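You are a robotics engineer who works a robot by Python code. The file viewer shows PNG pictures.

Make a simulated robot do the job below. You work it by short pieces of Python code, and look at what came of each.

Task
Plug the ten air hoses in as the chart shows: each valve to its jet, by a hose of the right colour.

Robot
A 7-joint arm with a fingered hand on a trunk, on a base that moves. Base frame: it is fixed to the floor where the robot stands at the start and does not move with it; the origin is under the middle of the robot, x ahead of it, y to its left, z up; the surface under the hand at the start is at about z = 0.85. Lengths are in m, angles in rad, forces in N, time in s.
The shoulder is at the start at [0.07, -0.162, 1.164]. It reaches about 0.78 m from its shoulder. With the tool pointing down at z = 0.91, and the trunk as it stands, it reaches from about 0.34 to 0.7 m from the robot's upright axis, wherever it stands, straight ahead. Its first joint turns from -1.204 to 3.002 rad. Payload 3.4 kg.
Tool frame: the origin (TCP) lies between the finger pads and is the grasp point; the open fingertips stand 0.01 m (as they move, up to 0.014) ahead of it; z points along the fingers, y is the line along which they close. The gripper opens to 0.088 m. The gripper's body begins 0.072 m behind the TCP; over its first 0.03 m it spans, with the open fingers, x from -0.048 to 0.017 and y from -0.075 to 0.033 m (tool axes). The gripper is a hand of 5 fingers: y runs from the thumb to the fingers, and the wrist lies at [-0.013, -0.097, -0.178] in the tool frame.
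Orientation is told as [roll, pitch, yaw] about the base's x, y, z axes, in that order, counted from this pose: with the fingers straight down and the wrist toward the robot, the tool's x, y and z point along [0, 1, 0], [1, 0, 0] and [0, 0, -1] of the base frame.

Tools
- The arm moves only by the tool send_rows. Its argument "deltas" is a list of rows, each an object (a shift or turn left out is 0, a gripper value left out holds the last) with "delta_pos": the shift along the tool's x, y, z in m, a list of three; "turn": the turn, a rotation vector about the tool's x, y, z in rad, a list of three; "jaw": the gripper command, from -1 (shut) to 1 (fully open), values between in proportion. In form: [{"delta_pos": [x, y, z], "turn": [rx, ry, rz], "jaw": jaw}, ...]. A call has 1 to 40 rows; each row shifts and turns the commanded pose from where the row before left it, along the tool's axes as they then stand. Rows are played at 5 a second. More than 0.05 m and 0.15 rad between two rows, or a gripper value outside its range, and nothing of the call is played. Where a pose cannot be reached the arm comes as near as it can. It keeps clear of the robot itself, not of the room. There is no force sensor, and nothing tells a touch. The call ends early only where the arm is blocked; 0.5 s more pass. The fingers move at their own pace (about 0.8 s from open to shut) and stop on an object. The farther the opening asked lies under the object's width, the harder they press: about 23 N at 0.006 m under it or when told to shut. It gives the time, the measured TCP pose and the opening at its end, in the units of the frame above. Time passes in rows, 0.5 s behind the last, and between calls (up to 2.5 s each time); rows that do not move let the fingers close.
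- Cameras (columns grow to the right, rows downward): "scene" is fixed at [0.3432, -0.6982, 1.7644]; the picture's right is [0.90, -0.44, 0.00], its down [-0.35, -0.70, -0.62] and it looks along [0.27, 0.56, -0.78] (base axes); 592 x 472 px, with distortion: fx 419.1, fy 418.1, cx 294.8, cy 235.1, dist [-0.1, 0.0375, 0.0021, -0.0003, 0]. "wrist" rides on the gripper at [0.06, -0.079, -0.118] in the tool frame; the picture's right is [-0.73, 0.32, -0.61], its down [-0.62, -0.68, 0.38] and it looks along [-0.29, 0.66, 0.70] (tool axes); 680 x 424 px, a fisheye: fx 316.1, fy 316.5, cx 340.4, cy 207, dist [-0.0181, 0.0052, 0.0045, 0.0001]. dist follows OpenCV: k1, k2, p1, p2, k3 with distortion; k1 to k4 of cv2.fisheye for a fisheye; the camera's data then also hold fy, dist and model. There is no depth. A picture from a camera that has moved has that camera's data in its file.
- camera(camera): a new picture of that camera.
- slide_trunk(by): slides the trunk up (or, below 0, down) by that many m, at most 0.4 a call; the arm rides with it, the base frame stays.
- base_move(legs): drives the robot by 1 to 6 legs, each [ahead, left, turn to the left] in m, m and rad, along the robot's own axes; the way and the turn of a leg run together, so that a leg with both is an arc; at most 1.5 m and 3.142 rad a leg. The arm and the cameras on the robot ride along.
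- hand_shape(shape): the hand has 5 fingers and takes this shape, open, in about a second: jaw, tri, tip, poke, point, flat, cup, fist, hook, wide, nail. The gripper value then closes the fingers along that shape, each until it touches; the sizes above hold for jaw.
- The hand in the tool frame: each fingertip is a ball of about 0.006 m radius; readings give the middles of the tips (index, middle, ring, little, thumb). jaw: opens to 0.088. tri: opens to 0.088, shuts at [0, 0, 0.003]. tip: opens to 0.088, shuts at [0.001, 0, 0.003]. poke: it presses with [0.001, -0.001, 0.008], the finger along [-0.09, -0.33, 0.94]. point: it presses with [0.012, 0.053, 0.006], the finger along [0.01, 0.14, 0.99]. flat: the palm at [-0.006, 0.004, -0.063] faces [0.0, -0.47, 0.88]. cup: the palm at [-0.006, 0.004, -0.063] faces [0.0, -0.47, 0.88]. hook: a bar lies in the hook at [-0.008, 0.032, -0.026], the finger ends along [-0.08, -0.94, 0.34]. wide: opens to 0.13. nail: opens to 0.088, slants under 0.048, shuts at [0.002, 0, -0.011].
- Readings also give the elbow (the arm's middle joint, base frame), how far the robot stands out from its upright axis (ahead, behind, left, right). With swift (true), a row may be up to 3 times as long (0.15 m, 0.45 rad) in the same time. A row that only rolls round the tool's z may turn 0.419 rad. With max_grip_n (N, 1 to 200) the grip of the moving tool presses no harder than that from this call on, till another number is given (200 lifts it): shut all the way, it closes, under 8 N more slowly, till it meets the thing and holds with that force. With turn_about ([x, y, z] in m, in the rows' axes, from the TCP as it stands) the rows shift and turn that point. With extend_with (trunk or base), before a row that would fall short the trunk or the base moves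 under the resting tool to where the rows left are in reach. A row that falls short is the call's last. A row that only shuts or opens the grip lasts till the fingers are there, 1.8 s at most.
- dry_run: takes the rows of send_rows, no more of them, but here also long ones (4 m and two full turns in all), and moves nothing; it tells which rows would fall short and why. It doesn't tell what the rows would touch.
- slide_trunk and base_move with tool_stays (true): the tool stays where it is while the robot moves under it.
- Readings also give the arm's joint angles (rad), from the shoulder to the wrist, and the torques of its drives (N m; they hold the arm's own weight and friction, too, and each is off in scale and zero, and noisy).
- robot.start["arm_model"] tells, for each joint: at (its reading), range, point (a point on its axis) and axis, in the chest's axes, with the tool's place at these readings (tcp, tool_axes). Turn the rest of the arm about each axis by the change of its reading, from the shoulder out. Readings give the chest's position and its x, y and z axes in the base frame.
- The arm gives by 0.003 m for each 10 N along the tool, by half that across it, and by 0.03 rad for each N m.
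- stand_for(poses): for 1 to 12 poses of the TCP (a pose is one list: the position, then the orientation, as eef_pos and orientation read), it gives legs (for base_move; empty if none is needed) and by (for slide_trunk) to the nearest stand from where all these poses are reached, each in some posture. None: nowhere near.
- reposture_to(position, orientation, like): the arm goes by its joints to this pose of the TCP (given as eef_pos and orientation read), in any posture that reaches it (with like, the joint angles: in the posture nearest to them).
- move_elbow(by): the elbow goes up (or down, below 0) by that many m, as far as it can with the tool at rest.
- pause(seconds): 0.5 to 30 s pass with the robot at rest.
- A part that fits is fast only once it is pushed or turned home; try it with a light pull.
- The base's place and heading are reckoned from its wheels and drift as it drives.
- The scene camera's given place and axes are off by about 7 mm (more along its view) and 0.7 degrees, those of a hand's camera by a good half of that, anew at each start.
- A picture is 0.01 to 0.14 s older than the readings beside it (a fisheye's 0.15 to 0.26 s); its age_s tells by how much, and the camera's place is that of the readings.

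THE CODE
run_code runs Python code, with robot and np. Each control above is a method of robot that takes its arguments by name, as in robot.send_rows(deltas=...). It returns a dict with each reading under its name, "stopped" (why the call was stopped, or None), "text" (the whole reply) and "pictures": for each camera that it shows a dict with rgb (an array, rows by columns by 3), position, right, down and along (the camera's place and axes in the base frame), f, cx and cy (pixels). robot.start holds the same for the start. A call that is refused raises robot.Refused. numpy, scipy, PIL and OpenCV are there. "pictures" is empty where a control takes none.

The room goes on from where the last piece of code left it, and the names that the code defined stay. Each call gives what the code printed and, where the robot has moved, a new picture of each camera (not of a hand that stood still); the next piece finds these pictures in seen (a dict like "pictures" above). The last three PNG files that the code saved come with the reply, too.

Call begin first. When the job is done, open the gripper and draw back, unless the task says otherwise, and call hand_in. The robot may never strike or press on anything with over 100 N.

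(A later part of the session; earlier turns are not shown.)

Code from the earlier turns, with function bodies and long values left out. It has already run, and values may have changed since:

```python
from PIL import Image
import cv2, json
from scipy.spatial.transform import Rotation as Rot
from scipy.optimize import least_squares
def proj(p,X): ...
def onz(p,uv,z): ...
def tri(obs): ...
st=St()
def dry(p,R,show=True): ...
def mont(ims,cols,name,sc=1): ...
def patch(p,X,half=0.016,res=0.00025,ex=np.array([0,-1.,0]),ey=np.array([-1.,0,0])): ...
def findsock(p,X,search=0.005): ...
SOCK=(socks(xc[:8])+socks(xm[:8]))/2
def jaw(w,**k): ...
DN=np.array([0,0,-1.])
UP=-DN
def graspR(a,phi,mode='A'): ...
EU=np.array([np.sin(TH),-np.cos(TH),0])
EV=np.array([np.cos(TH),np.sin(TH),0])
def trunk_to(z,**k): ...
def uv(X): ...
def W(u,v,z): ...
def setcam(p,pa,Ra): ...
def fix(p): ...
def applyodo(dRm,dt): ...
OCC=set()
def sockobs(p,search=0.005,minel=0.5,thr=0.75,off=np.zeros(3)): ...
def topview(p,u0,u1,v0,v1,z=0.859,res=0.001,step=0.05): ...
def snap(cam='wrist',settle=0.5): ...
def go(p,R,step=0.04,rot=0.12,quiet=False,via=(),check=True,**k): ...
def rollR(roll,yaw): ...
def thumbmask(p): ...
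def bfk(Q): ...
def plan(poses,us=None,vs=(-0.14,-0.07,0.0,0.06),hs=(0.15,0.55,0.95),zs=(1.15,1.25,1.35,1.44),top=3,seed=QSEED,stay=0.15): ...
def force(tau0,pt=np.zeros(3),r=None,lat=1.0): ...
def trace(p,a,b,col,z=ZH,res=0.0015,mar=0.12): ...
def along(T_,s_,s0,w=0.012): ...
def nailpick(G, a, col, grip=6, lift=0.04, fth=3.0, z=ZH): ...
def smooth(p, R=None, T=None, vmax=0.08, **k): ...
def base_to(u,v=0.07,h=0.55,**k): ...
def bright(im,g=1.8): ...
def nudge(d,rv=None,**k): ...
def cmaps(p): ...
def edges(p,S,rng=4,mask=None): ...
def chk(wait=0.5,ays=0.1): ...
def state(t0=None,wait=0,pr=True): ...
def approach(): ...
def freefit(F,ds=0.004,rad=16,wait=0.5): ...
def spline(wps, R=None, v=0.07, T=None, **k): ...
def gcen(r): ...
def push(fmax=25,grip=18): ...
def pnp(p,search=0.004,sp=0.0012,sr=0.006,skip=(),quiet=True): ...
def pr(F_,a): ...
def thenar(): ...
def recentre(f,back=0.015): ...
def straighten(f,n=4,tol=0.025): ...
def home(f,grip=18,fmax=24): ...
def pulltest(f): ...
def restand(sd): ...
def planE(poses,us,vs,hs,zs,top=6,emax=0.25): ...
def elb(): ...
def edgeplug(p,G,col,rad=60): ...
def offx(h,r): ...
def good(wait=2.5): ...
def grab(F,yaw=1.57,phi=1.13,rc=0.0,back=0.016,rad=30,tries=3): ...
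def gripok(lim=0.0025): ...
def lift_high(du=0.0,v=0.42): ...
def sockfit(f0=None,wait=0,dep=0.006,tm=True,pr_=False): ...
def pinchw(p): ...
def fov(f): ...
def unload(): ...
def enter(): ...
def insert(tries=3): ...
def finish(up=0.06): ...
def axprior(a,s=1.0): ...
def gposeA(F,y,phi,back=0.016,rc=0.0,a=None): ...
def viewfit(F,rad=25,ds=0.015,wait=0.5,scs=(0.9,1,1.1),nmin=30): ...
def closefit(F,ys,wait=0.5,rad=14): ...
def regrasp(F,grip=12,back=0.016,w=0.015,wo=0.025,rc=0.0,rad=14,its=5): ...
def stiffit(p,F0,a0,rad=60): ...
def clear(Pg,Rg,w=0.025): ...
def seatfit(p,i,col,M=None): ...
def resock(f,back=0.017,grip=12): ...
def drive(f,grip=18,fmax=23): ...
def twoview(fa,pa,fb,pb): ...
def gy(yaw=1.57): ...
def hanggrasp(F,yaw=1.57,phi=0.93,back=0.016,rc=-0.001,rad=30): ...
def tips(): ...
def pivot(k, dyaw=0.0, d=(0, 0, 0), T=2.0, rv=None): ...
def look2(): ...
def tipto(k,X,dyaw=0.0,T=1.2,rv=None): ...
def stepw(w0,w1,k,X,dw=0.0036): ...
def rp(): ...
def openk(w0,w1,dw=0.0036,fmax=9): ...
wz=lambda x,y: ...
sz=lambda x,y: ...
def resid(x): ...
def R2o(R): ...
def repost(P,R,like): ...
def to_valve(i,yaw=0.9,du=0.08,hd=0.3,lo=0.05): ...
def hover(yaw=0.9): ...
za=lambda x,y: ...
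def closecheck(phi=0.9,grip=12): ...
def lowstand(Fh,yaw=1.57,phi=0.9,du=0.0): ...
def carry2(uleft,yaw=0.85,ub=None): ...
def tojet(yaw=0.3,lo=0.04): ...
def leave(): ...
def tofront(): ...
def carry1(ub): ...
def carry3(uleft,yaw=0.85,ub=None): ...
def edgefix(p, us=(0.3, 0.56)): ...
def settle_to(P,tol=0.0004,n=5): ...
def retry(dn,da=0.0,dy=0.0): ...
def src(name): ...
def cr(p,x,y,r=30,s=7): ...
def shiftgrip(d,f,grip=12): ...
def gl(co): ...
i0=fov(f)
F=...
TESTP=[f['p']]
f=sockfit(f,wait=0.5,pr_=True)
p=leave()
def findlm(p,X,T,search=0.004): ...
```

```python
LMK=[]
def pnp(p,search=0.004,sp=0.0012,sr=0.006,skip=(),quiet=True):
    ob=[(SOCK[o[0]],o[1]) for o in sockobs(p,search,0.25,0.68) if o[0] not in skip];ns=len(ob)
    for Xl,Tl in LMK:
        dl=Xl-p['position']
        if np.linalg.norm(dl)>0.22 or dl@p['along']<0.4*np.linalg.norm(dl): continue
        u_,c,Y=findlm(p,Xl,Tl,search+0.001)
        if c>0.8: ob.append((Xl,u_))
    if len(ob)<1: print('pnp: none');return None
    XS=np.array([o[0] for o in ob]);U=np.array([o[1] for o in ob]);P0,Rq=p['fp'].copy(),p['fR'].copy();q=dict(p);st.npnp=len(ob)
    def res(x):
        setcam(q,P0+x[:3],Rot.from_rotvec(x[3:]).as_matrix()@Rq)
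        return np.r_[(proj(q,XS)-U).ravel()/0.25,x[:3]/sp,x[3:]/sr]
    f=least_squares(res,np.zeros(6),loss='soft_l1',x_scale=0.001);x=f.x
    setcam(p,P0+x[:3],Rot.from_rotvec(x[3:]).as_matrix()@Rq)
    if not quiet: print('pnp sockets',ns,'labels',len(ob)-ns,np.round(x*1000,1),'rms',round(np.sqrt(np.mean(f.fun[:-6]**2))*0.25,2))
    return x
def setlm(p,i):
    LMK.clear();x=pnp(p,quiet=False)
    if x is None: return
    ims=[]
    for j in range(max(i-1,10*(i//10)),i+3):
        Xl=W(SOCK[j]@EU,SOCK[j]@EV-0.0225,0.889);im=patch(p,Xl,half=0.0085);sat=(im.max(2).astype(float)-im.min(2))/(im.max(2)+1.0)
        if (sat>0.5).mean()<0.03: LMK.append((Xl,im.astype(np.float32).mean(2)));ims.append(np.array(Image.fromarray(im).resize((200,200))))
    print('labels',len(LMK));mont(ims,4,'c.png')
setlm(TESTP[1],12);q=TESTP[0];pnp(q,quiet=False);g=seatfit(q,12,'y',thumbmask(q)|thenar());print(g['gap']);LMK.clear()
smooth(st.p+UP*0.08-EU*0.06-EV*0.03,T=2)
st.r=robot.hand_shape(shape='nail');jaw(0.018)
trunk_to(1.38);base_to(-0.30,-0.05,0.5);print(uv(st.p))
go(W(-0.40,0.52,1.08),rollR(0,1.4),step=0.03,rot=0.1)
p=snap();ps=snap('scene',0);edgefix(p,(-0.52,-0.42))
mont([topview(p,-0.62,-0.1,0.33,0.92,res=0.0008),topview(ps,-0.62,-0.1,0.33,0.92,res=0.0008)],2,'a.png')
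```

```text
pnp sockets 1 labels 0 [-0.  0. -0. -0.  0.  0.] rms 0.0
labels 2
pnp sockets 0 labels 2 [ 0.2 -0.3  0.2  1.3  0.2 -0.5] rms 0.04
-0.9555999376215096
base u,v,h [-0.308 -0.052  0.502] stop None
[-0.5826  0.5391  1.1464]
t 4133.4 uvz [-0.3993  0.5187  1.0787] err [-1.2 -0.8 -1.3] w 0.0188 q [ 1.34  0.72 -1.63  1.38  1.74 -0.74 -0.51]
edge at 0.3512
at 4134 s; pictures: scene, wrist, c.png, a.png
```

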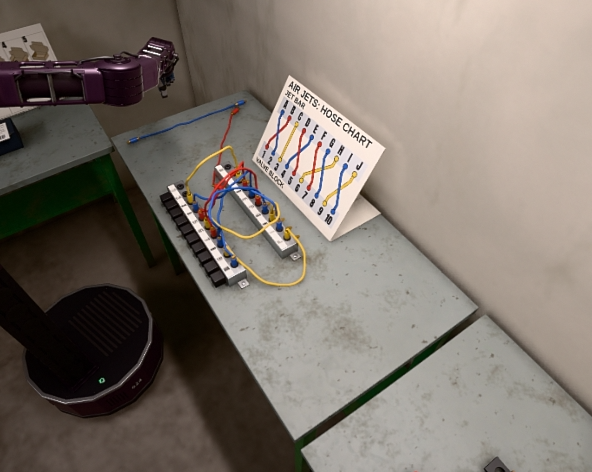

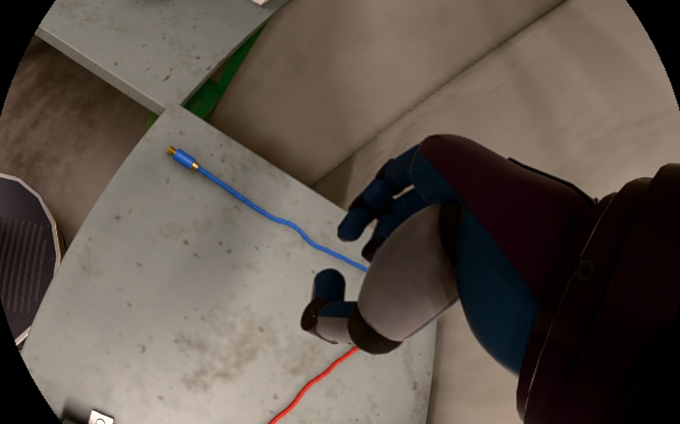

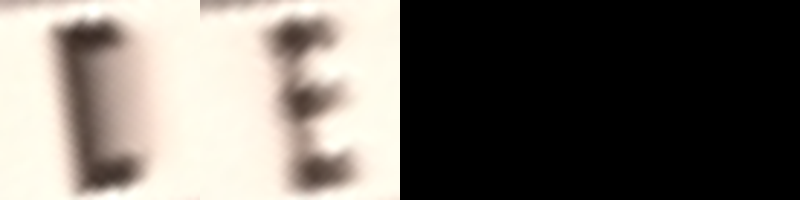

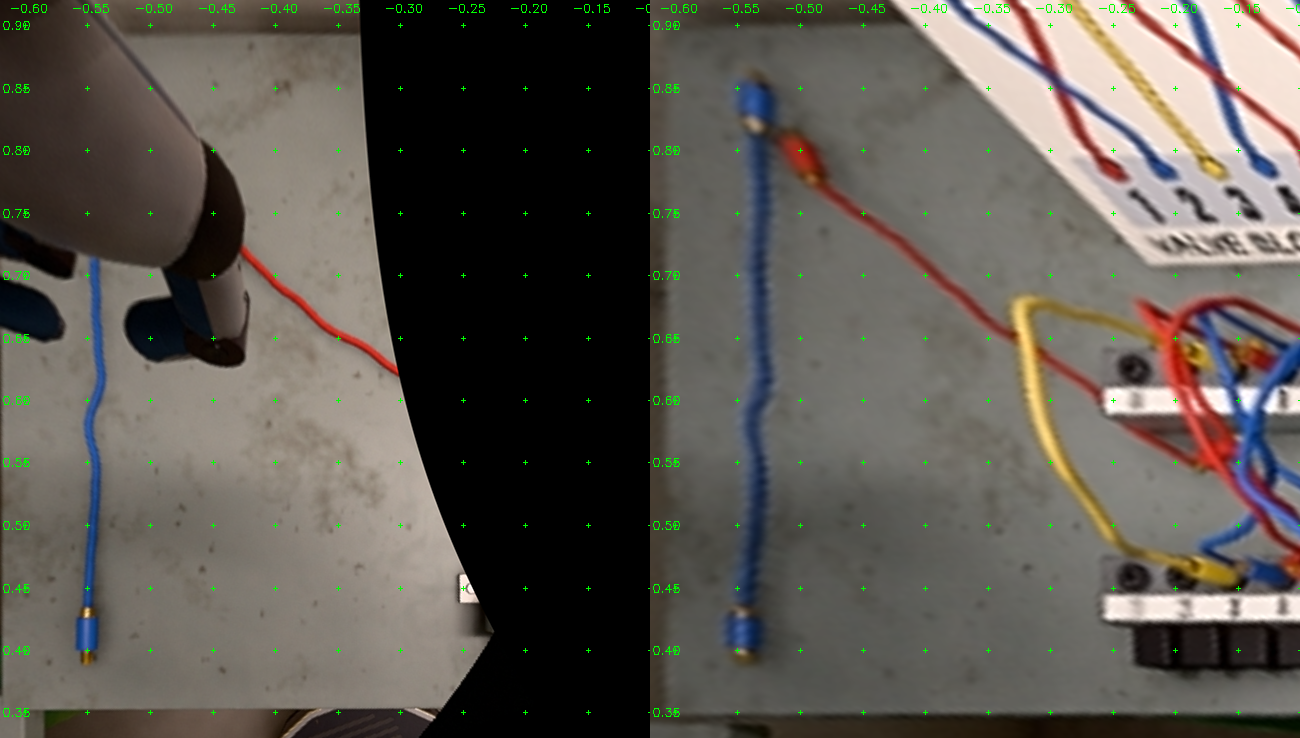

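```python
def setlm(p,i):
    LMK.clear();x=pnp(p,quiet=False)
    if x is None: return
    ims=[]
    for j in range(max(i-1,10*(i//10)),i+2):
        Xl=W(SOCK[j]@EU,SOCK[j]@EV-0.0225,0.889);im=patch(p,Xl,half=0.0085);ch=im.max(2).astype(float)-im.min(2)
        if (ch>70).mean()<0.03: LMK.append((Xl,im.astype(np.float32).mean(2)));ims.append(np.array(Image.fromarray(im).resize((200,200))))
    print('labels',len(LMK));mont(ims,4,'c.png')
applyodo(np.eye(3),EV*0.002);fix(p);st.col='b'
T_,s_=trace(p,(-0.550,0.437),(-0.544,0.56),'b',mar=0.02);G,d=along(T_,s_,0.068);a=-d;print(uv(G),uv(a))
restand([-0.315,0.01,0.7,1.36]);print(st.r['joint angles'])
go(G+UP*0.09,graspR(a,0,'B'),step=0.03,rot=0.1)
nailpick(G,a,'b',lift=0.05)
smooth(st.p+UP*0.10+EU*0.03+EV*0.0,T=1.6);p=snap(settle=1)
```

```text
[-0.5487  0.5067  0.8545] [-0.0663 -0.9978 -0.    ]
base u,v,h [-0.314  0.001  0.706] stop None
[1.384, 1.141, -1.702, 1.873, 1.473, -0.663, -0.117]
t 4139.2 uvz [-0.5514  0.5086  0.9434] err [ 1.5  2.9 -1.1] w 0.0188 q [ 1.14  0.55 -1.71  1.26  1.5  -0.48 -0.28]
hose [-0.5492  0.5068  0.8545] [-0.0807 -0.9967  0.    ] 0.0061 48
dy -0.7 15
touch [(-1.8, -0.0), (-2.6, 2.1), (-3.4, 1.2), (-4.2, 3.9)] z 0.8461
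w 0.001 0.0 [ 0.0028  0.0063 -0.0099  0.003  -0.009  -0.0113]
at 4157 s; pictures: scene, wrist, a.png
```

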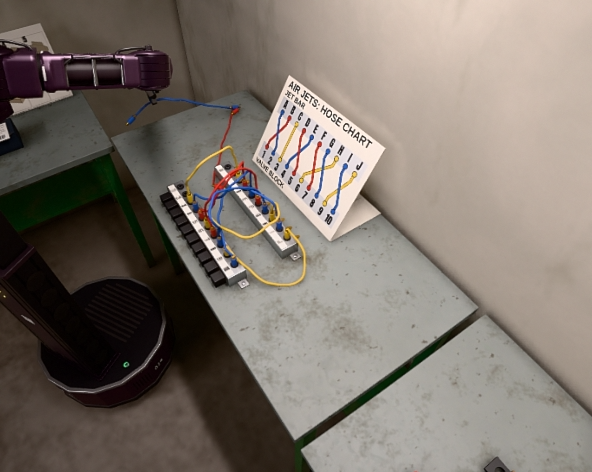

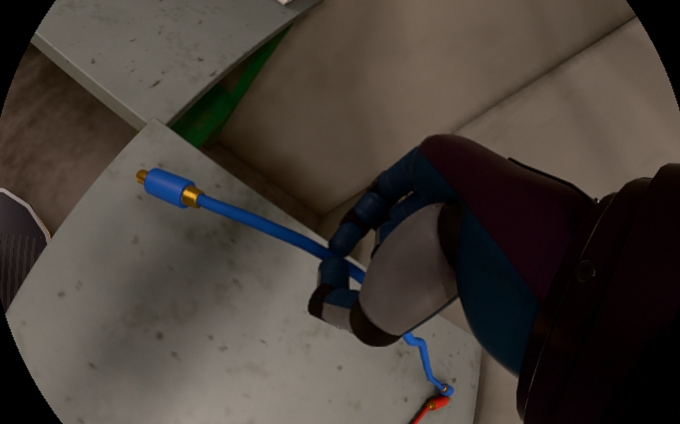

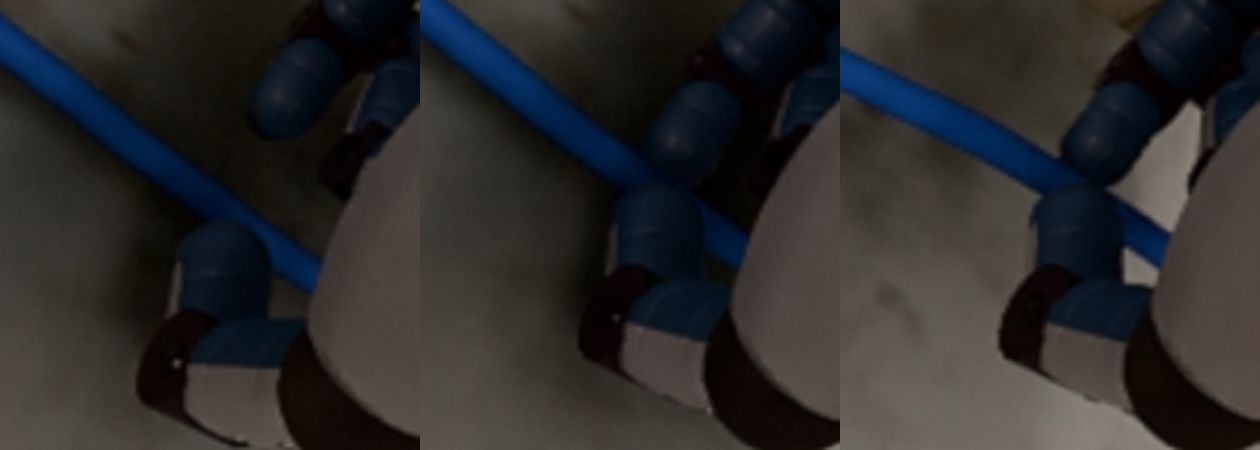

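```python
Rk=st.R.copy();smooth(st.p+EU*0.04-EV*0.02,Rk@Rot.from_rotvec([0,0.35,0]).as_matrix(),T=2.4);p1=snap(settle=1.0)
def bob(h=0.025,n=2):
    u_=(st.R.T@UP*h).tolist();d_=(st.R.T@DN*h).tolist()
    st.r=robot.send_rows(deltas=[{'delta_pos':d_},{'delta_pos':u_}]*n+[{}])
bob();p=snap(settle=1.0);mont([p1['rgb'],p['rgb']],2,'a.png');print(st.r['joint angles'])
```

```text
[1.14, 0.792, -1.599, 1.391, 2.018, -0.723, -0.579]
at 4164 s; pictures: scene, wrist, a.png
```

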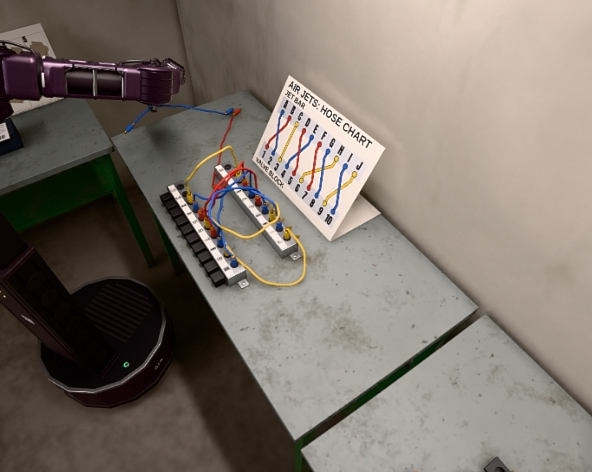

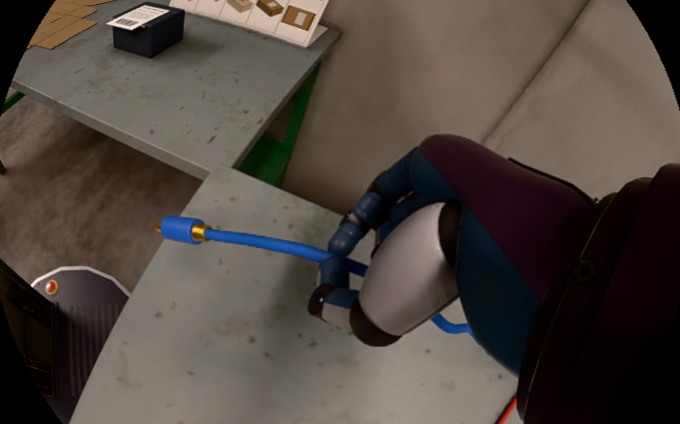

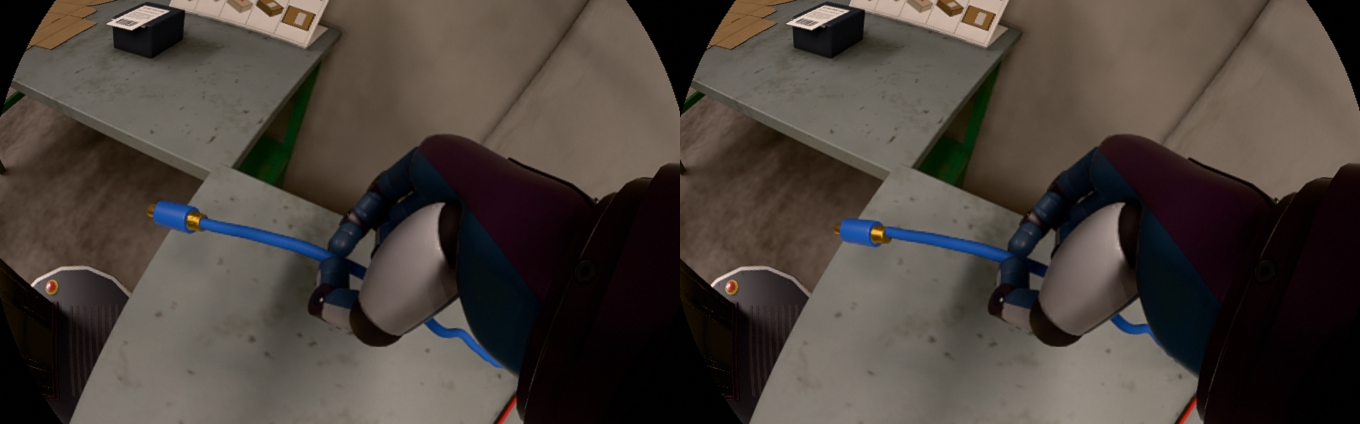

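```python
smooth(W(-0.47,0.51,0.99),Rk@Rot.from_rotvec([0,-0.15,0]).as_matrix(),T=2.4);p=snap(settle=1.0);ps=snap('scene',0)
mont([bright(cr(ps,160,120,60,6),1.3)],1,'a.png');print(st.r['joint angles'])
```

```text
[1.255, 0.862, -1.806, 1.71, 1.012, -0.501, 0.157]
at 4168 s; pictures: scene, wrist, a.png
```

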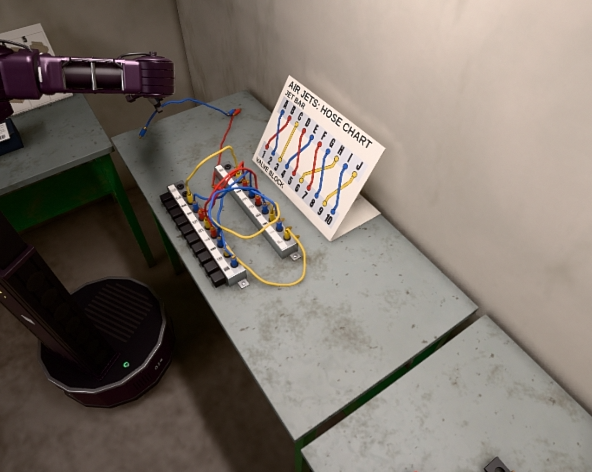

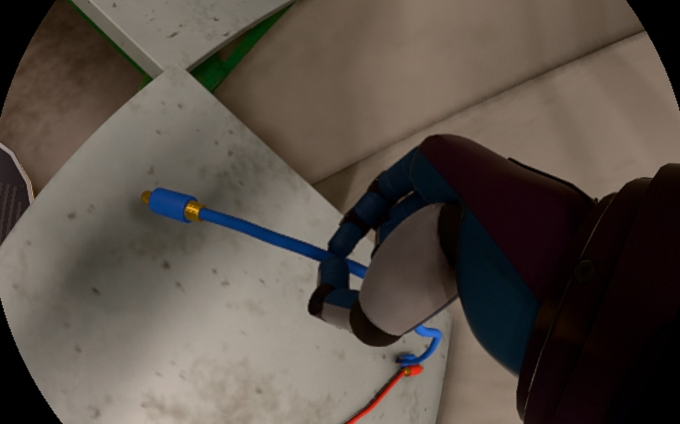

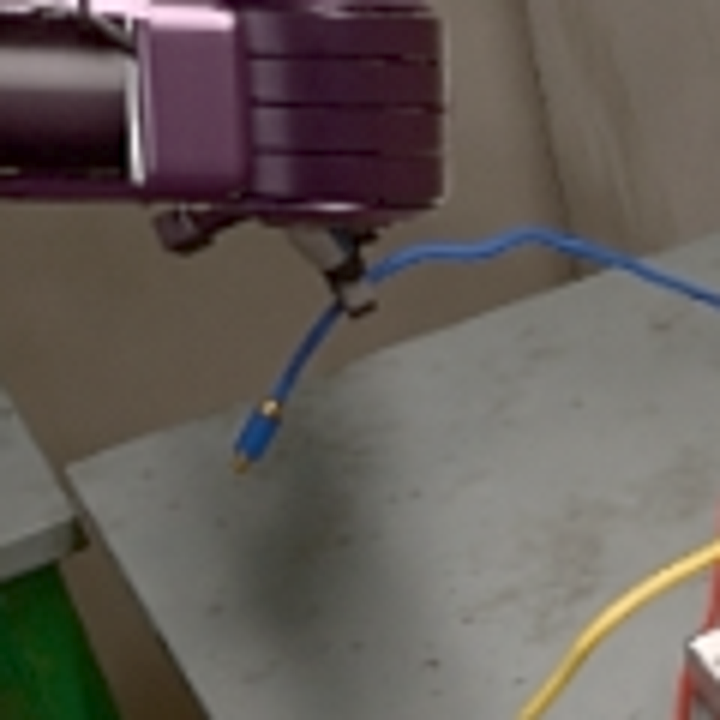

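```python
X,e=tri([(p,np.array((143.,197))),(ps,np.array((140,137.5)))]);print(uv(X),e,uv(X-st.p))
dz=X[2]-0.852
smooth(st.p+DN*(dz+0.003),T=1.8);p1=snap(settle=0.3);s1=snap('scene',0)
smooth(st.p+DN*0.012-EV*0.03,T=1.8);p2=snap(settle=0.3);s2=snap('scene',0)
mont([bright(cr(s,150,140,45,6),1.3) for s in (s1,s2)],2,'a.png');print(uv(st.p))
```

```text
[-0.4711  0.4251  0.9114] [3.0217941652837217, 0.5687905964608231] [-0.0011 -0.0849 -0.0786]
Traceback (most recent call last):
  File "code413", line 3, in <module>
    smooth(st.p+DN*(dz+0.003),T=1.8);p1=snap(settle=0.3);s1=snap('scene',0)
                                        ~~~~^^^^^^^^^^^^
  File "code21", line 11, in snap
    p=_snap(cam,settle)
  File "code4", line 6, in snap
    if settle: st.r=robot.pause(seconds=settle)
                    ~~~~~~~~~~~^^^^^^^^^^^^^^^^
Refused: 0.3 is not a number from 0.5 to 30
at 4170 s; pictures: scene, wrist
```

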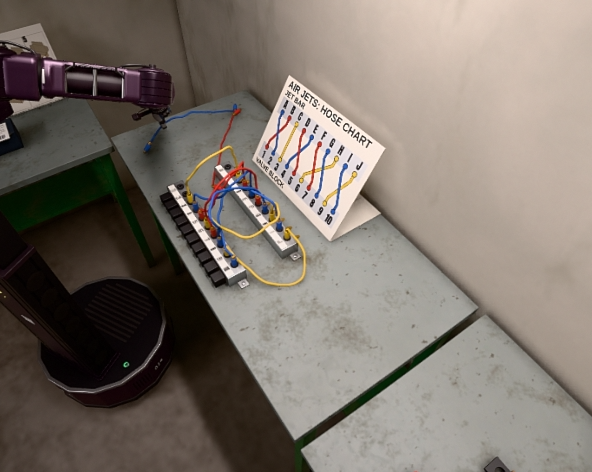

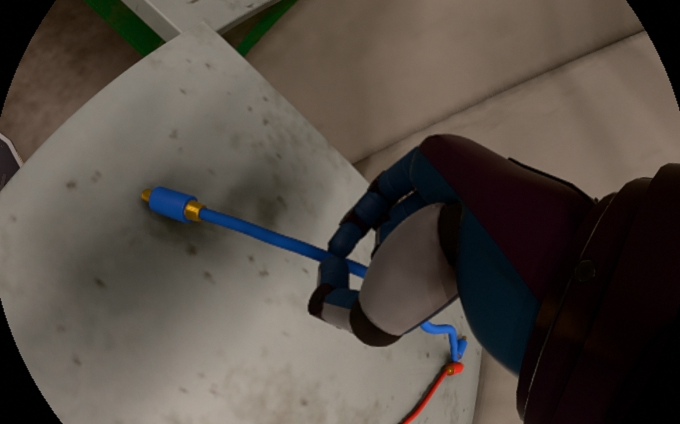

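```python
smooth(st.p+DN*0.012-EV*0.02,T=1.8);p2=snap(settle=0.5);s2=snap('scene',0)
mont([bright(cr(s2,150,140,45,6),1.3)],1,'a.png');print(uv(st.p))
```

```text
[-0.47    0.49    0.9156]
at 4173 s; pictures: scene, wrist, a.png
```

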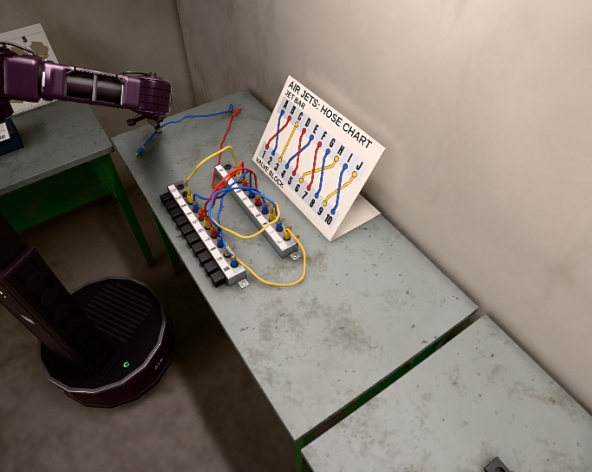

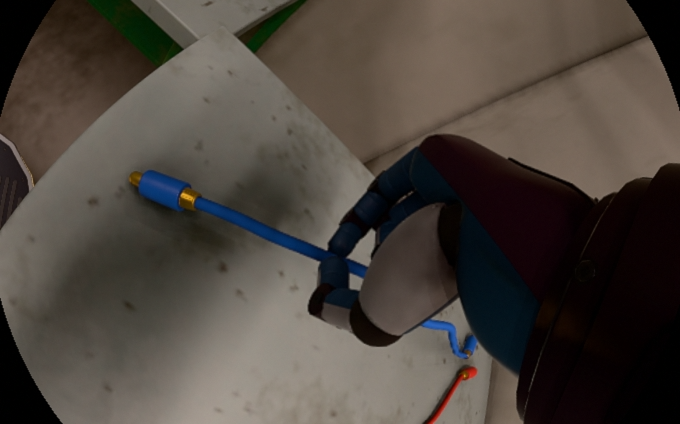

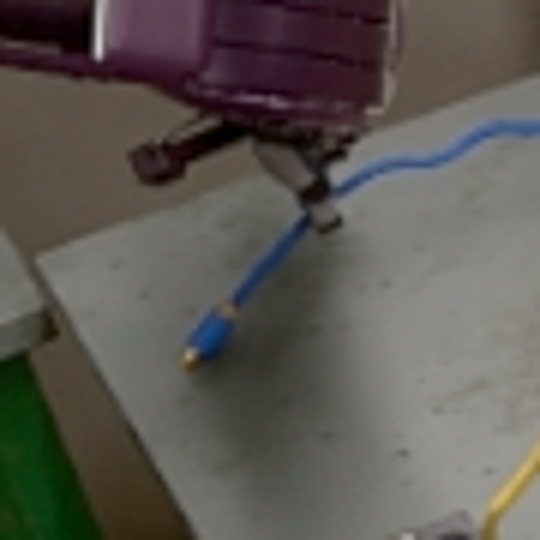

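```python
for yw in (-1.57,-1.3,-1.0):
    print('yaw',yw)
    poses=[(W(-0.45,0.48,1.23),rollR(0,y_)) for y_ in (1.57,0.8,0.0,-0.6,yw)]+[(W(-0.48,0.55,1.0),rollR(0,yw)),(W(-0.5,0.64,0.85),rollR(0,yw))]
    sd,qs=plan(poses,us=(-0.32,-0.24),vs=(-0.06,0.0,0.07),hs=(-0.2,0.1,0.4,0.7,1.0),zs=(1.25,1.35,1.44),top=2)
```

```text
yaw -1.57
stand [-0.32  0.07  0.7   1.35] m -0.56 [[1.7, 1.1, -1.5, 2.2, 1.6, -1.1, 0.1], [1.0, -0.1, -2.1, 0.0, 1.6, -1.4, 2.5]]
stand [-0.32  0.    0.7   1.35] m -0.62 [[1.7, 1.0, -1.5, 1.9, 1.8, -1.1, -0.1], [1.2, 0.1, -2.2, 0.4, 1.7, -1.4, 2.6]]
yaw -1.3
stand [-0.32  0.07  0.7   1.35] m -0.55 [[1.7, 1.1, -1.5, 2.2, 1.6, -1.1, 0.1], [1.0, -0.1, -2.0, 0.1, 1.4, -1.4, 2.3]]
stand [-0.32  0.07  0.4   1.25] m -0.56 [[2.0, 0.6, -1.5, 1.8, 2.0, -1.1, -0.0], [1.2, -0.4, -2.1, 0.0, 1.4, -1.4, 2.2]]
yaw -1.0
stand [-0.32  0.07  0.7   1.25] m -0.52 [[2.0, 1.0, -1.6, 2.1, 1.9, -1.2, 0.1], [1.3, 0.1, -2.1, 0.7, 1.4, -1.4, 2.4]]
stand [-0.32  0.07  0.7   1.35] m -0.53 [[1.7, 1.1, -1.5, 2.2, 1.6, -1.1, 0.1], [1.0, 0.0, -1.8, 0.4, 1.0, -1.4, 2.3]]
at 4173 s; pictures: none, as the robot has not moved
```

```python
def RY(yw,th,rl=0.0): return rollR(0,yw)@Rot.from_rotvec([0,th,0]).as_matrix()@Rot.from_rotvec([rl,0,0]).as_matrix()
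for yw,th,rl in ((-1.4,0.6,0),(-1.4,0.8,0),(-1.0,0.6,0.2),(-1.4,0.6,0.3),(-1.4,0.6,-0.3)):
    print('yaw',yw,th,rl)
    poses=[(W(-0.45,0.48,1.23),RY(y_,th*k_,rl*k_)) for y_,k_ in ((1.57,0),(0.8,0.2),(0.0,0.5),(-0.6,0.8),(yw,1))]+[(W(-0.46,0.55,1.0),RY(yw,th,rl)),(W(-0.47,0.62,0.865),RY(yw,th,rl))]
    sd,qs=plan(poses,us=(-0.32,-0.24),vs=(-0.12,-0.06,0.0,0.07),hs=(-0.2,0.1,0.4,0.7,1.0),zs=(1.25,1.35,1.44),top=2)
```

```text
yaw -1.4 0.6 0
stand [-0.32 -0.12  0.7   1.25] m -0.55 [[1.9, 0.8, -1.6, 1.1, 2.1, -1.3, -0.6], [1.2, -0.0, -1.9, 0.0, 0.9, -1.1, 2.6]]
stand [-0.32 -0.06  0.4   1.25] m -0.55 [[1.9, 0.5, -1.5, 1.2, 2.1, -1.3, -0.5], [1.1, -0.3, -1.9, 0.1, 0.8, -1.2, 2.7]]
yaw -1.4 0.8 0
stand [-0.24 -0.12  0.7   1.25] m -0.59 [[1.9, 0.5, -1.6, 0.9, 2.1, -1.3, -0.6], [1.2, 0.0, -1.8, 0.4, 0.6, -1.3, 3.0]]
stand [-0.32 -0.12  0.4   1.25] m -0.59 [[1.8, 0.3, -1.5, 0.7, 2.1, -1.4, -0.8], [1.1, -0.1, -1.6, 0.4, 0.3, -1.3, 2.9]]
yaw -1.0 0.6 0.2
stand [-0.32 -0.12  0.7   1.25] m 0.01 [[1.9, 0.8, -1.6, 1.1, 2.1, -1.3, -0.6], [1.0, 0.3, -1.0, 0.4, 0.3, -0.9, 2.2]]
stand [-0.32 -0.06  0.4   1.25] m 0.0 [[1.9, 0.5, -1.5, 1.2, 2.1, -1.3, -0.5], [1.0, -0.1, -1.1, 0.5, 0.2, -1.0, 2.2]]
yaw -1.4 0.6 0.3
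stand [-0.32 -0.12  0.7   1.25] m -0.51 [[1.9, 0.8, -1.6, 1.1, 2.1, -1.3, -0.6], [1.1, 0.1, -1.3, 0.1, 0.5, -0.9, 2.5]]
stand [-0.32 -0.06  0.4   1.25] m -0.53 [[1.9, 0.5, -1.5, 1.2, 2.1, -1.3, -0.5], [1.1, -0.3, -1.3, 0.1, 0.4, -1.0, 2.5]]
yaw -1.4 0.6 -0.3
stand [-0.32  0.    0.4   1.35] m -0.61 [[1.7, 0.6, -1.5, 1.7, 1.8, -1.0, -0.3], [0.9, -0.4, -2.1, 0.0, 0.7, -1.3, 2.9]]
stand [-0.32  0.    0.4   1.25] m -0.61 [[1.9, 0.6, -1.5, 1.5, 2.0, -1.2, -0.3], [1.2, -0.3, -2.2, 0.5, 1.0, -1.4, 3.0]]
at 4173 s; pictures: none, as the robot has not moved
```

```python
for yw,th,rl in ((2.7,0,0),(3.0,0,0),(3.0,0,0.3),(3.0,0,-0.3)):
    print('yaw',yw,th,rl)
    poses=[(W(-0.42,0.48,1.20),RY(y_,th*k_,rl*k_)) for y_,k_ in ((1.57,0),(2.2,0.5),(yw,1))]+[(W(-0.34,0.44,1.0),RY(yw,th,rl)),(W(-0.29,0.42,0.865),RY(yw,th,rl))]
    sd,qs=plan(poses,us=(-0.32,-0.2,-0.08,0.04),vs=(-0.06,0.0,0.07),hs=(0.4,0.7,1.0,1.3),zs=(1.25,1.35,1.44),top=2)
```

```text
yaw 2.7 0 0
stand [-0.2   0.07  1.    1.44] m 0.2 [[1.0, 1.2, -1.2, 2.2, 1.2, -1.0, 0.3], [0.3, 0.8, -1.1, 1.3, 1.7, -0.9, -1.9]]
stand [-0.32  0.07  0.7   1.44] m 0.16 [[1.1, 1.2, -1.2, 2.2, 1.3, -1.0, 0.0], [0.4, 0.8, -1.3, 1.2, 1.7, -1.0, -2.1]]
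yaw 3.0 0 0
stand [-0.32  0.07  0.7   1.44] m 0.06 [[1.1, 1.2, -1.2, 2.2, 1.3, -1.0, 0.0], [0.6, 0.7, -1.5, 1.2, 1.7, -1.1, -2.2]]
stand [-0.2   0.07  1.    1.44] m 0.08 [[1.0, 1.2, -1.2, 2.2, 1.2, -1.0, 0.3], [0.5, 0.8, -1.3, 1.2, 1.7, -1.0, -2.1]]
yaw 3.0 0 0.3
stand [-0.32  0.07  0.7   1.44] m 0.17 [[1.1, 1.2, -1.2, 2.2, 1.3, -1.0, 0.0], [0.5, 0.8, -1.5, 1.5, 1.2, -0.9, -1.8]]
stand [-0.32  0.07  0.4   1.44] m 0.17 [[1.3, 0.7, -1.5, 2.0, 1.4, -0.9, -0.0], [0.7, 0.5, -1.7, 1.3, 1.3, -1.0, -1.9]]
yaw 3.0 0 -0.3
stand [-0.32  0.07  0.7   1.44] m -0.53 [[1.1, 1.2, -1.2, 2.2, 1.3, -1.0, 0.0], [0.6, 0.5, -1.5, 0.6, 2.1, -1.4, -2.7]]
stand [-0.32  0.07  1.    1.44] m -0.53 [[0.4, 1.7, -0.7, 2.4, 1.3, -0.6, 0.1], [0.3, 0.8, -1.1, 0.8, 2.1, -1.4, -2.6]]
at 4173 s; pictures: none, as the robot has not moved
```

```python
for yw,th,rl in ((-1.57,0,0),(-1.57,0.3,0.2),(-1.3,0.3,0.2),(-1.3,0.0,0.35),(-1.1,0.3,0.3)):
    print('yaw',yw,th,rl)
    poses=[(W(-0.40,0.46,1.22),RY(y_,th*k_,rl*k_)) for y_,k_ in ((1.57,0),(0.8,0.2),(0.0,0.5),(-0.6,0.8))]+[(W(-0.35,0.48,1.18),RY(yw,th,rl)),(W(-0.35,0.55,1.0),RY(yw,th,rl)),(W(-0.35,0.62,0.865),RY(yw,th,rl))]
    for sub in (poses,poses[-2:]):
        sd,qs=plan(sub,us=(-0.32,),vs=(-0.12,-0.06,0.0,0.07),hs=(-0.2,0.1,0.4,0.7,1.0),zs=(1.25,1.35,1.44),top=1)
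```

```text
yaw -1.57 0 0
stand [-0.32  0.07  0.4   1.35] m -0.52 [[1.7, 0.8, -1.5, 2.2, 1.7, -1.0, 0.0], [1.0, -0.2, -1.9, 0.1, 1.3, -1.4, 2.4]]
stand [-0.32  0.    1.    1.35] m 0.08 [[1.3, -0.3, 1.7, 1.6, -1.9, -1.1, 1.4], [0.9, 0.2, 1.5, 0.5, -1.8, -1.3, 1.9]]
yaw -1.57 0.3 0.2
stand [-0.32 -0.06  0.4   1.25] m -0.52 [[1.9, 0.6, -1.6, 1.5, 2.1, -1.2, -0.5], [1.2, -0.1, -1.7, 0.1, 1.0, -1.2, 2.3]]
stand [-0.32 -0.12  1.    1.25] m 0.27 [[1.4, -0.1, 1.6, 1.5, -1.7, -1.1, 1.2], [1.1, 0.3, 1.4, 0.6, -1.6, -1.1, 1.8]]
yaw -1.3 0.3 0.2
stand [-0.32  0.    0.1   1.25] m 0.09 [[1.9, 0.3, -1.5, 1.5, 2.1, -1.2, -0.4], [1.2, -0.2, -1.6, 0.5, 0.7, -1.3, 2.3]]
stand [-0.32 -0.06  1.    1.35] m 0.12 [[1.0, -0.3, 1.4, 1.7, -1.1, -1.1, 0.9], [0.8, 0.1, 1.4, 0.9, -1.2, -0.9, 1.4]]
yaw -1.3 0.0 0.35
stand [-0.32  0.07  0.4   1.35] m 0.1 [[1.7, 0.8, -1.5, 2.2, 1.7, -1.0, 0.0], [1.1, 0.2, -1.7, 0.8, 1.1, -1.2, 2.4]]
stand [-0.32  0.    0.7   1.35] m 0.06 [[1.5, 0.8, -2.0, 1.6, 1.4, -1.4, 2.7], [1.0, 0.5, -1.6, 0.6, 1.2, -1.2, 2.2]]
yaw -1.1 0.3 0.3
stand [-0.32  0.    0.1   1.25] m 0.15 [[1.9, 0.3, -1.5, 1.5, 2.1, -1.2, -0.4], [1.2, -0.1, -1.6, 0.7, 0.8, -1.2, 2.1]]
stand [-0.32 -0.06  0.4   1.25] m 0.1 [[1.7, 0.5, -1.9, 1.5, 1.2, -1.3, 2.5], [1.2, 0.2, -1.5, 0.7, 0.9, -1.1, 2.1]]
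at 4173 s; pictures: none, as the robot has not moved
```

```python
spline([W(-0.45,0.50,1.03),W(-0.42,0.47,1.12)],rollR(0,1.3),T=3.6)
restand([-0.32,0.0,0.15,1.28]);print(st.r['joint angles'],elb())
smooth(W(-0.41,0.46,1.22),RY(0.8,0.06,0.06),T=3);p=snap(settle=1.0);print(st.r['joint angles'],elb())
ps=snap('scene',0);mont([bright(cr(ps,170,100,90,4),1.3)],1,'a.png')
```

```text
base u,v,h [-0.317  0.007  0.133] stop None
[1.59, 0.386, -1.539, 1.747, 1.538, -0.96, 0.098] [-0.065  0.374  1.287]
[1.85, 0.347, -1.494, 1.799, 1.529, -1.187, 0.738] [-0.078  0.36   1.367]
at 4190 s; pictures: scene, wrist, a.png
```

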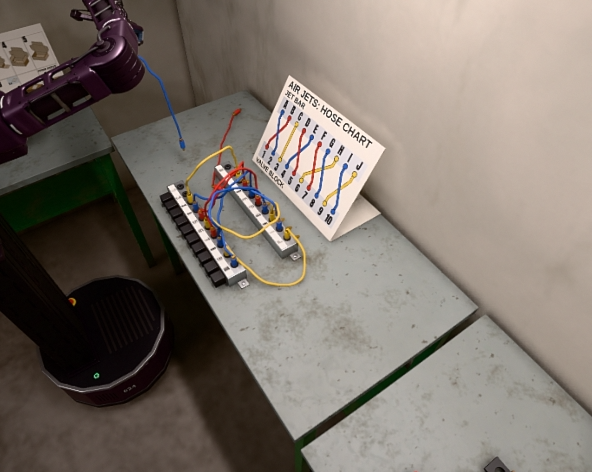

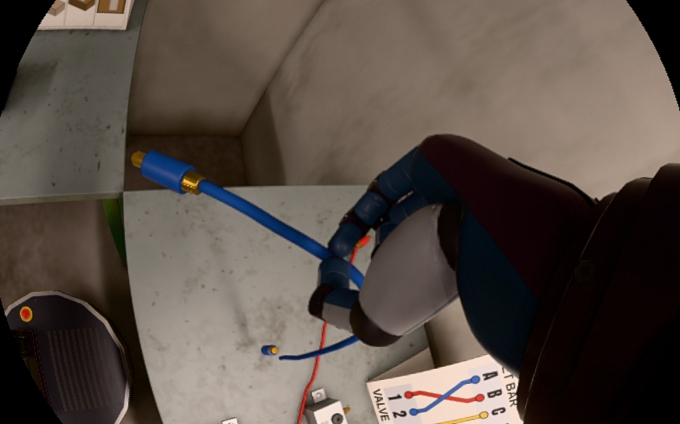

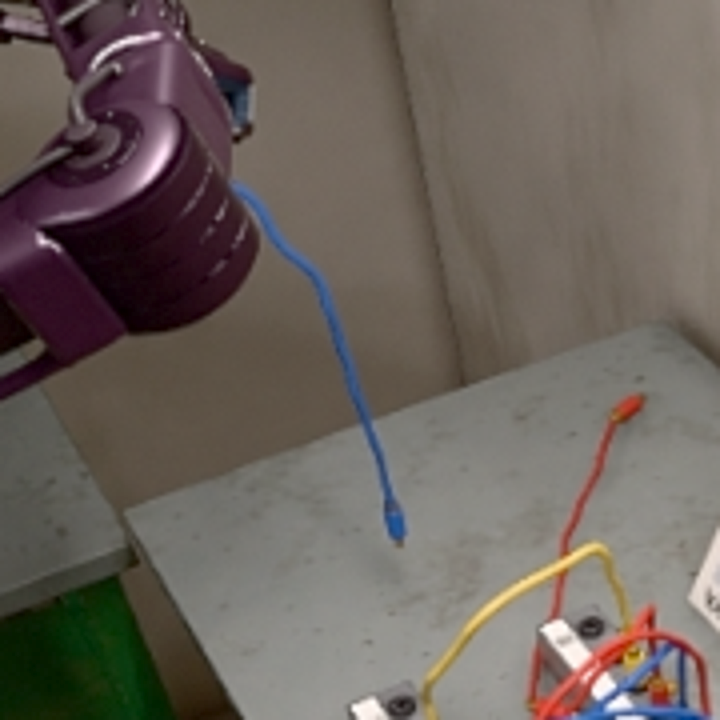

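```python
smooth(W(-0.41,0.46,1.22),RY(0.0,0.15,0.15),T=4);print(st.r['joint angles'],elb())
smooth(W(-0.40,0.47,1.22),RY(-0.6,0.24,0.24),T=3.4);print(st.r['joint angles'],elb())
smooth(W(-0.38,0.47,1.21),RY(-1.1,0.3,0.3),T=3);p=snap(settle=1.0);print(st.r['joint angles'],elb())
ps=snap('scene',0);mont([bright(cr(ps,170,120,90,4),1.3)],1,'a.png')
```

```text
[2.173, 0.218, -1.822, 1.803, 1.616, -1.192, 1.627] [-0.118  0.333  1.448]
[2.269, 0.143, -1.944, 1.756, 1.742, -1.246, 2.168] [-0.138  0.321  1.47 ]
[2.354, 0.089, -2.065, 1.782, 1.861, -1.248, 2.632] [-0.154  0.302  1.489]
at 4207 s; pictures: scene, wrist, a.png
```

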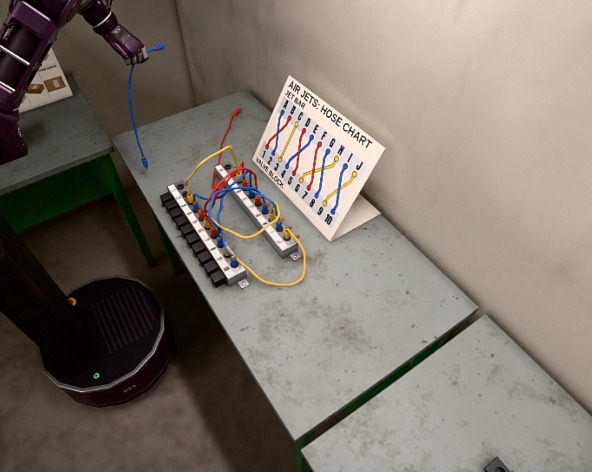

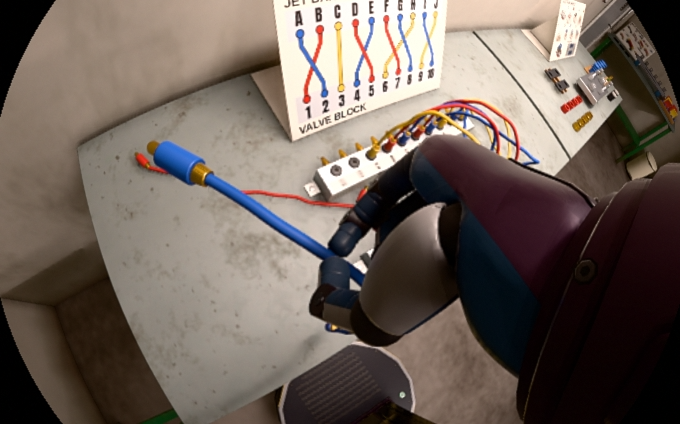

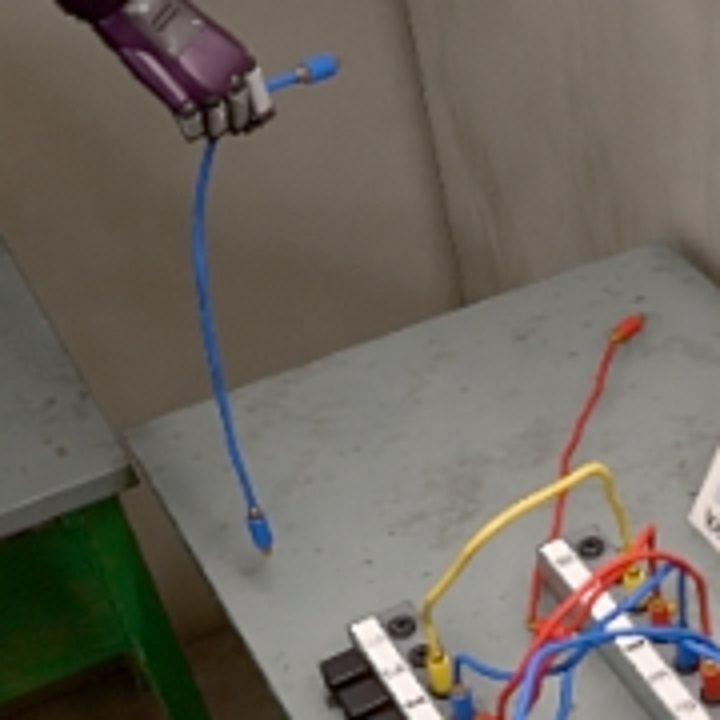

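```python
smooth(W(-0.385,0.415,1.21),T=2.2);st.r=robot.pause(seconds=1.0)
smooth(W(-0.385,0.42,1.12),T=2.4);p=snap(settle=1.0);print(st.r['joint angles'],elb())
for q in ((-0.39,0.52,1.05),(-0.41,0.59,0.95),(-0.42,0.615,0.87)): print(dry(W(*q),st.R,False)['text'].split('\n')[0])
ps=snap('scene',0);mont([bright(cr(ps,160,140,70,5),1.3)],1,'a.png')
```

```text
[2.325, -0.037, -2.189, 2.032, 1.703, -1.037, 3.005] [-0.19   0.312  1.477]
every row is in reach
every row is in reach
every row is in reach
at 4216 s; pictures: scene, wrist, a.png
```

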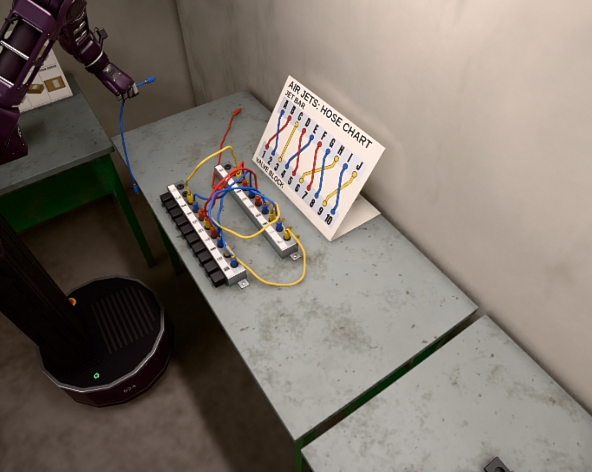

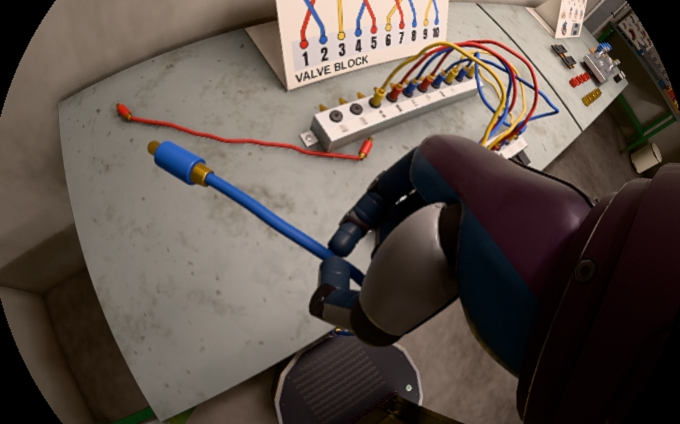

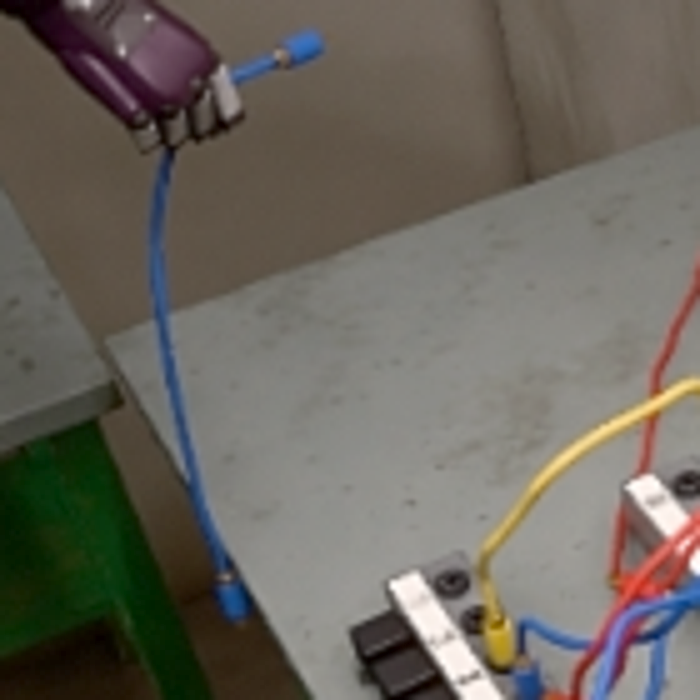

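```python
spline([W(-0.39,0.50,1.06),W(-0.40,0.575,0.96)],T=4);p=snap(settle=0.6);s1=snap('scene',0);print(st.r['joint angles'],elb())
smooth(W(-0.41,0.60,0.89),T=2.4);p=snap(settle=0.6);print(st.r['joint angles'],elb())
ps=snap('scene',0);mont([bright(cr(s,165,150,60,6),1.3) for s in (s1,ps)],2,'a.png')
```

```text
[1.627, -0.03, -2.059, 1.251, 1.306, -1.199, 2.56] [-0.19   0.384  1.254]
[1.281, -0.101, -1.759, 0.885, 0.962, -1.244, 2.33] [-0.212  0.365  1.158]
at 4229 s; pictures: scene, wrist, a.png
```

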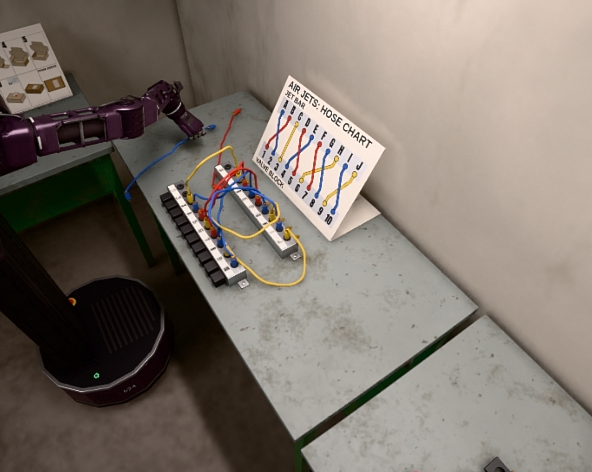

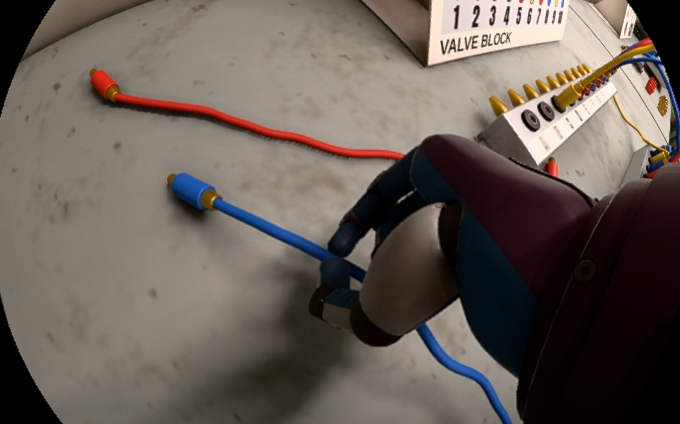

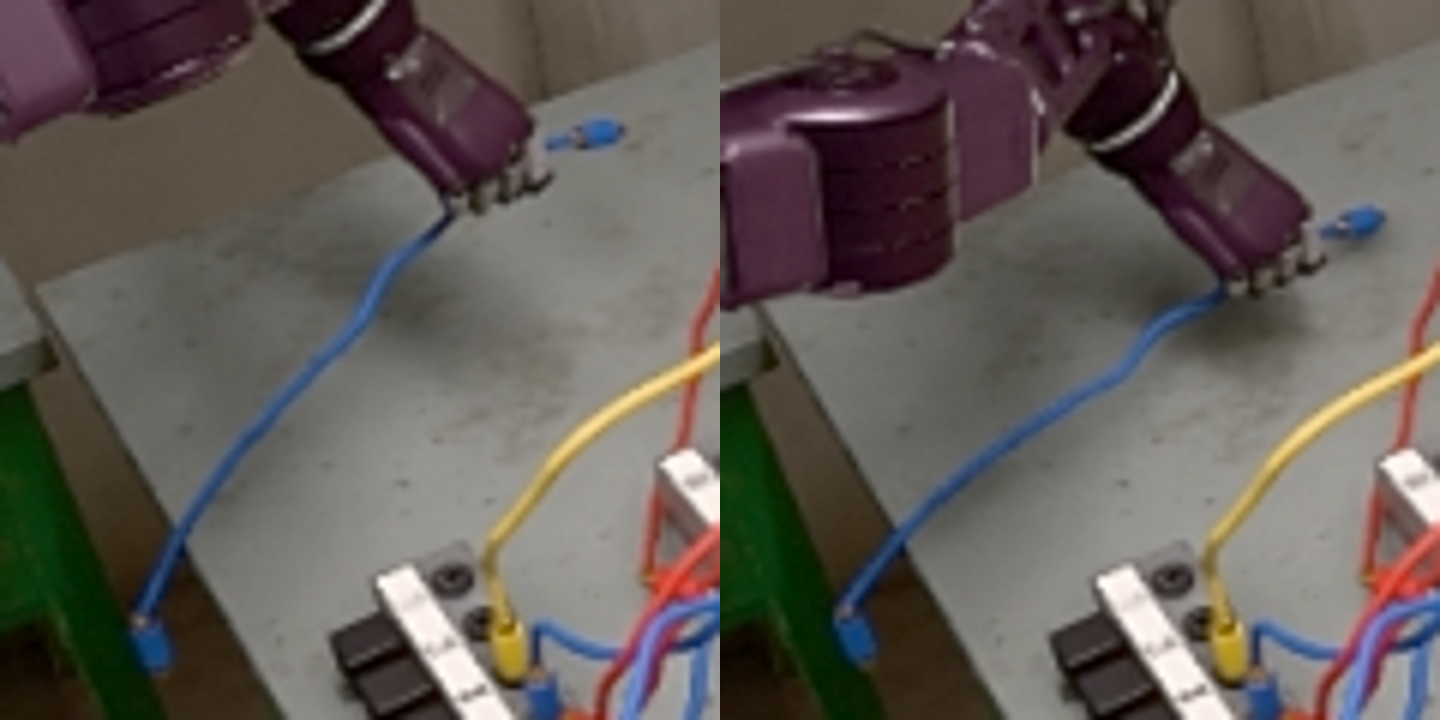

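```python
print(uv(onz(ps,[(125.8,191.7)],0.84)[0]),uv(onz(ps,[(135,179)],0.854)[0]))
smooth(W(-0.412,0.615,0.866),T=2.2);p=snap(settle=0.6);print(st.r['joint angles'],elb())
ps=snap('scene',0);mont([bright(cr(ps,165,150,60,8),1.3)],1,'a.png')
```

```text
[-0.3286  0.3077  0.84  ] [-0.352  0.351  0.854]
[1.201, -0.199, -1.691, 0.62, 0.911, -1.159, 2.189] [-0.244  0.348  1.14 ]
at 4232 s; pictures: scene, wrist, a.png
```

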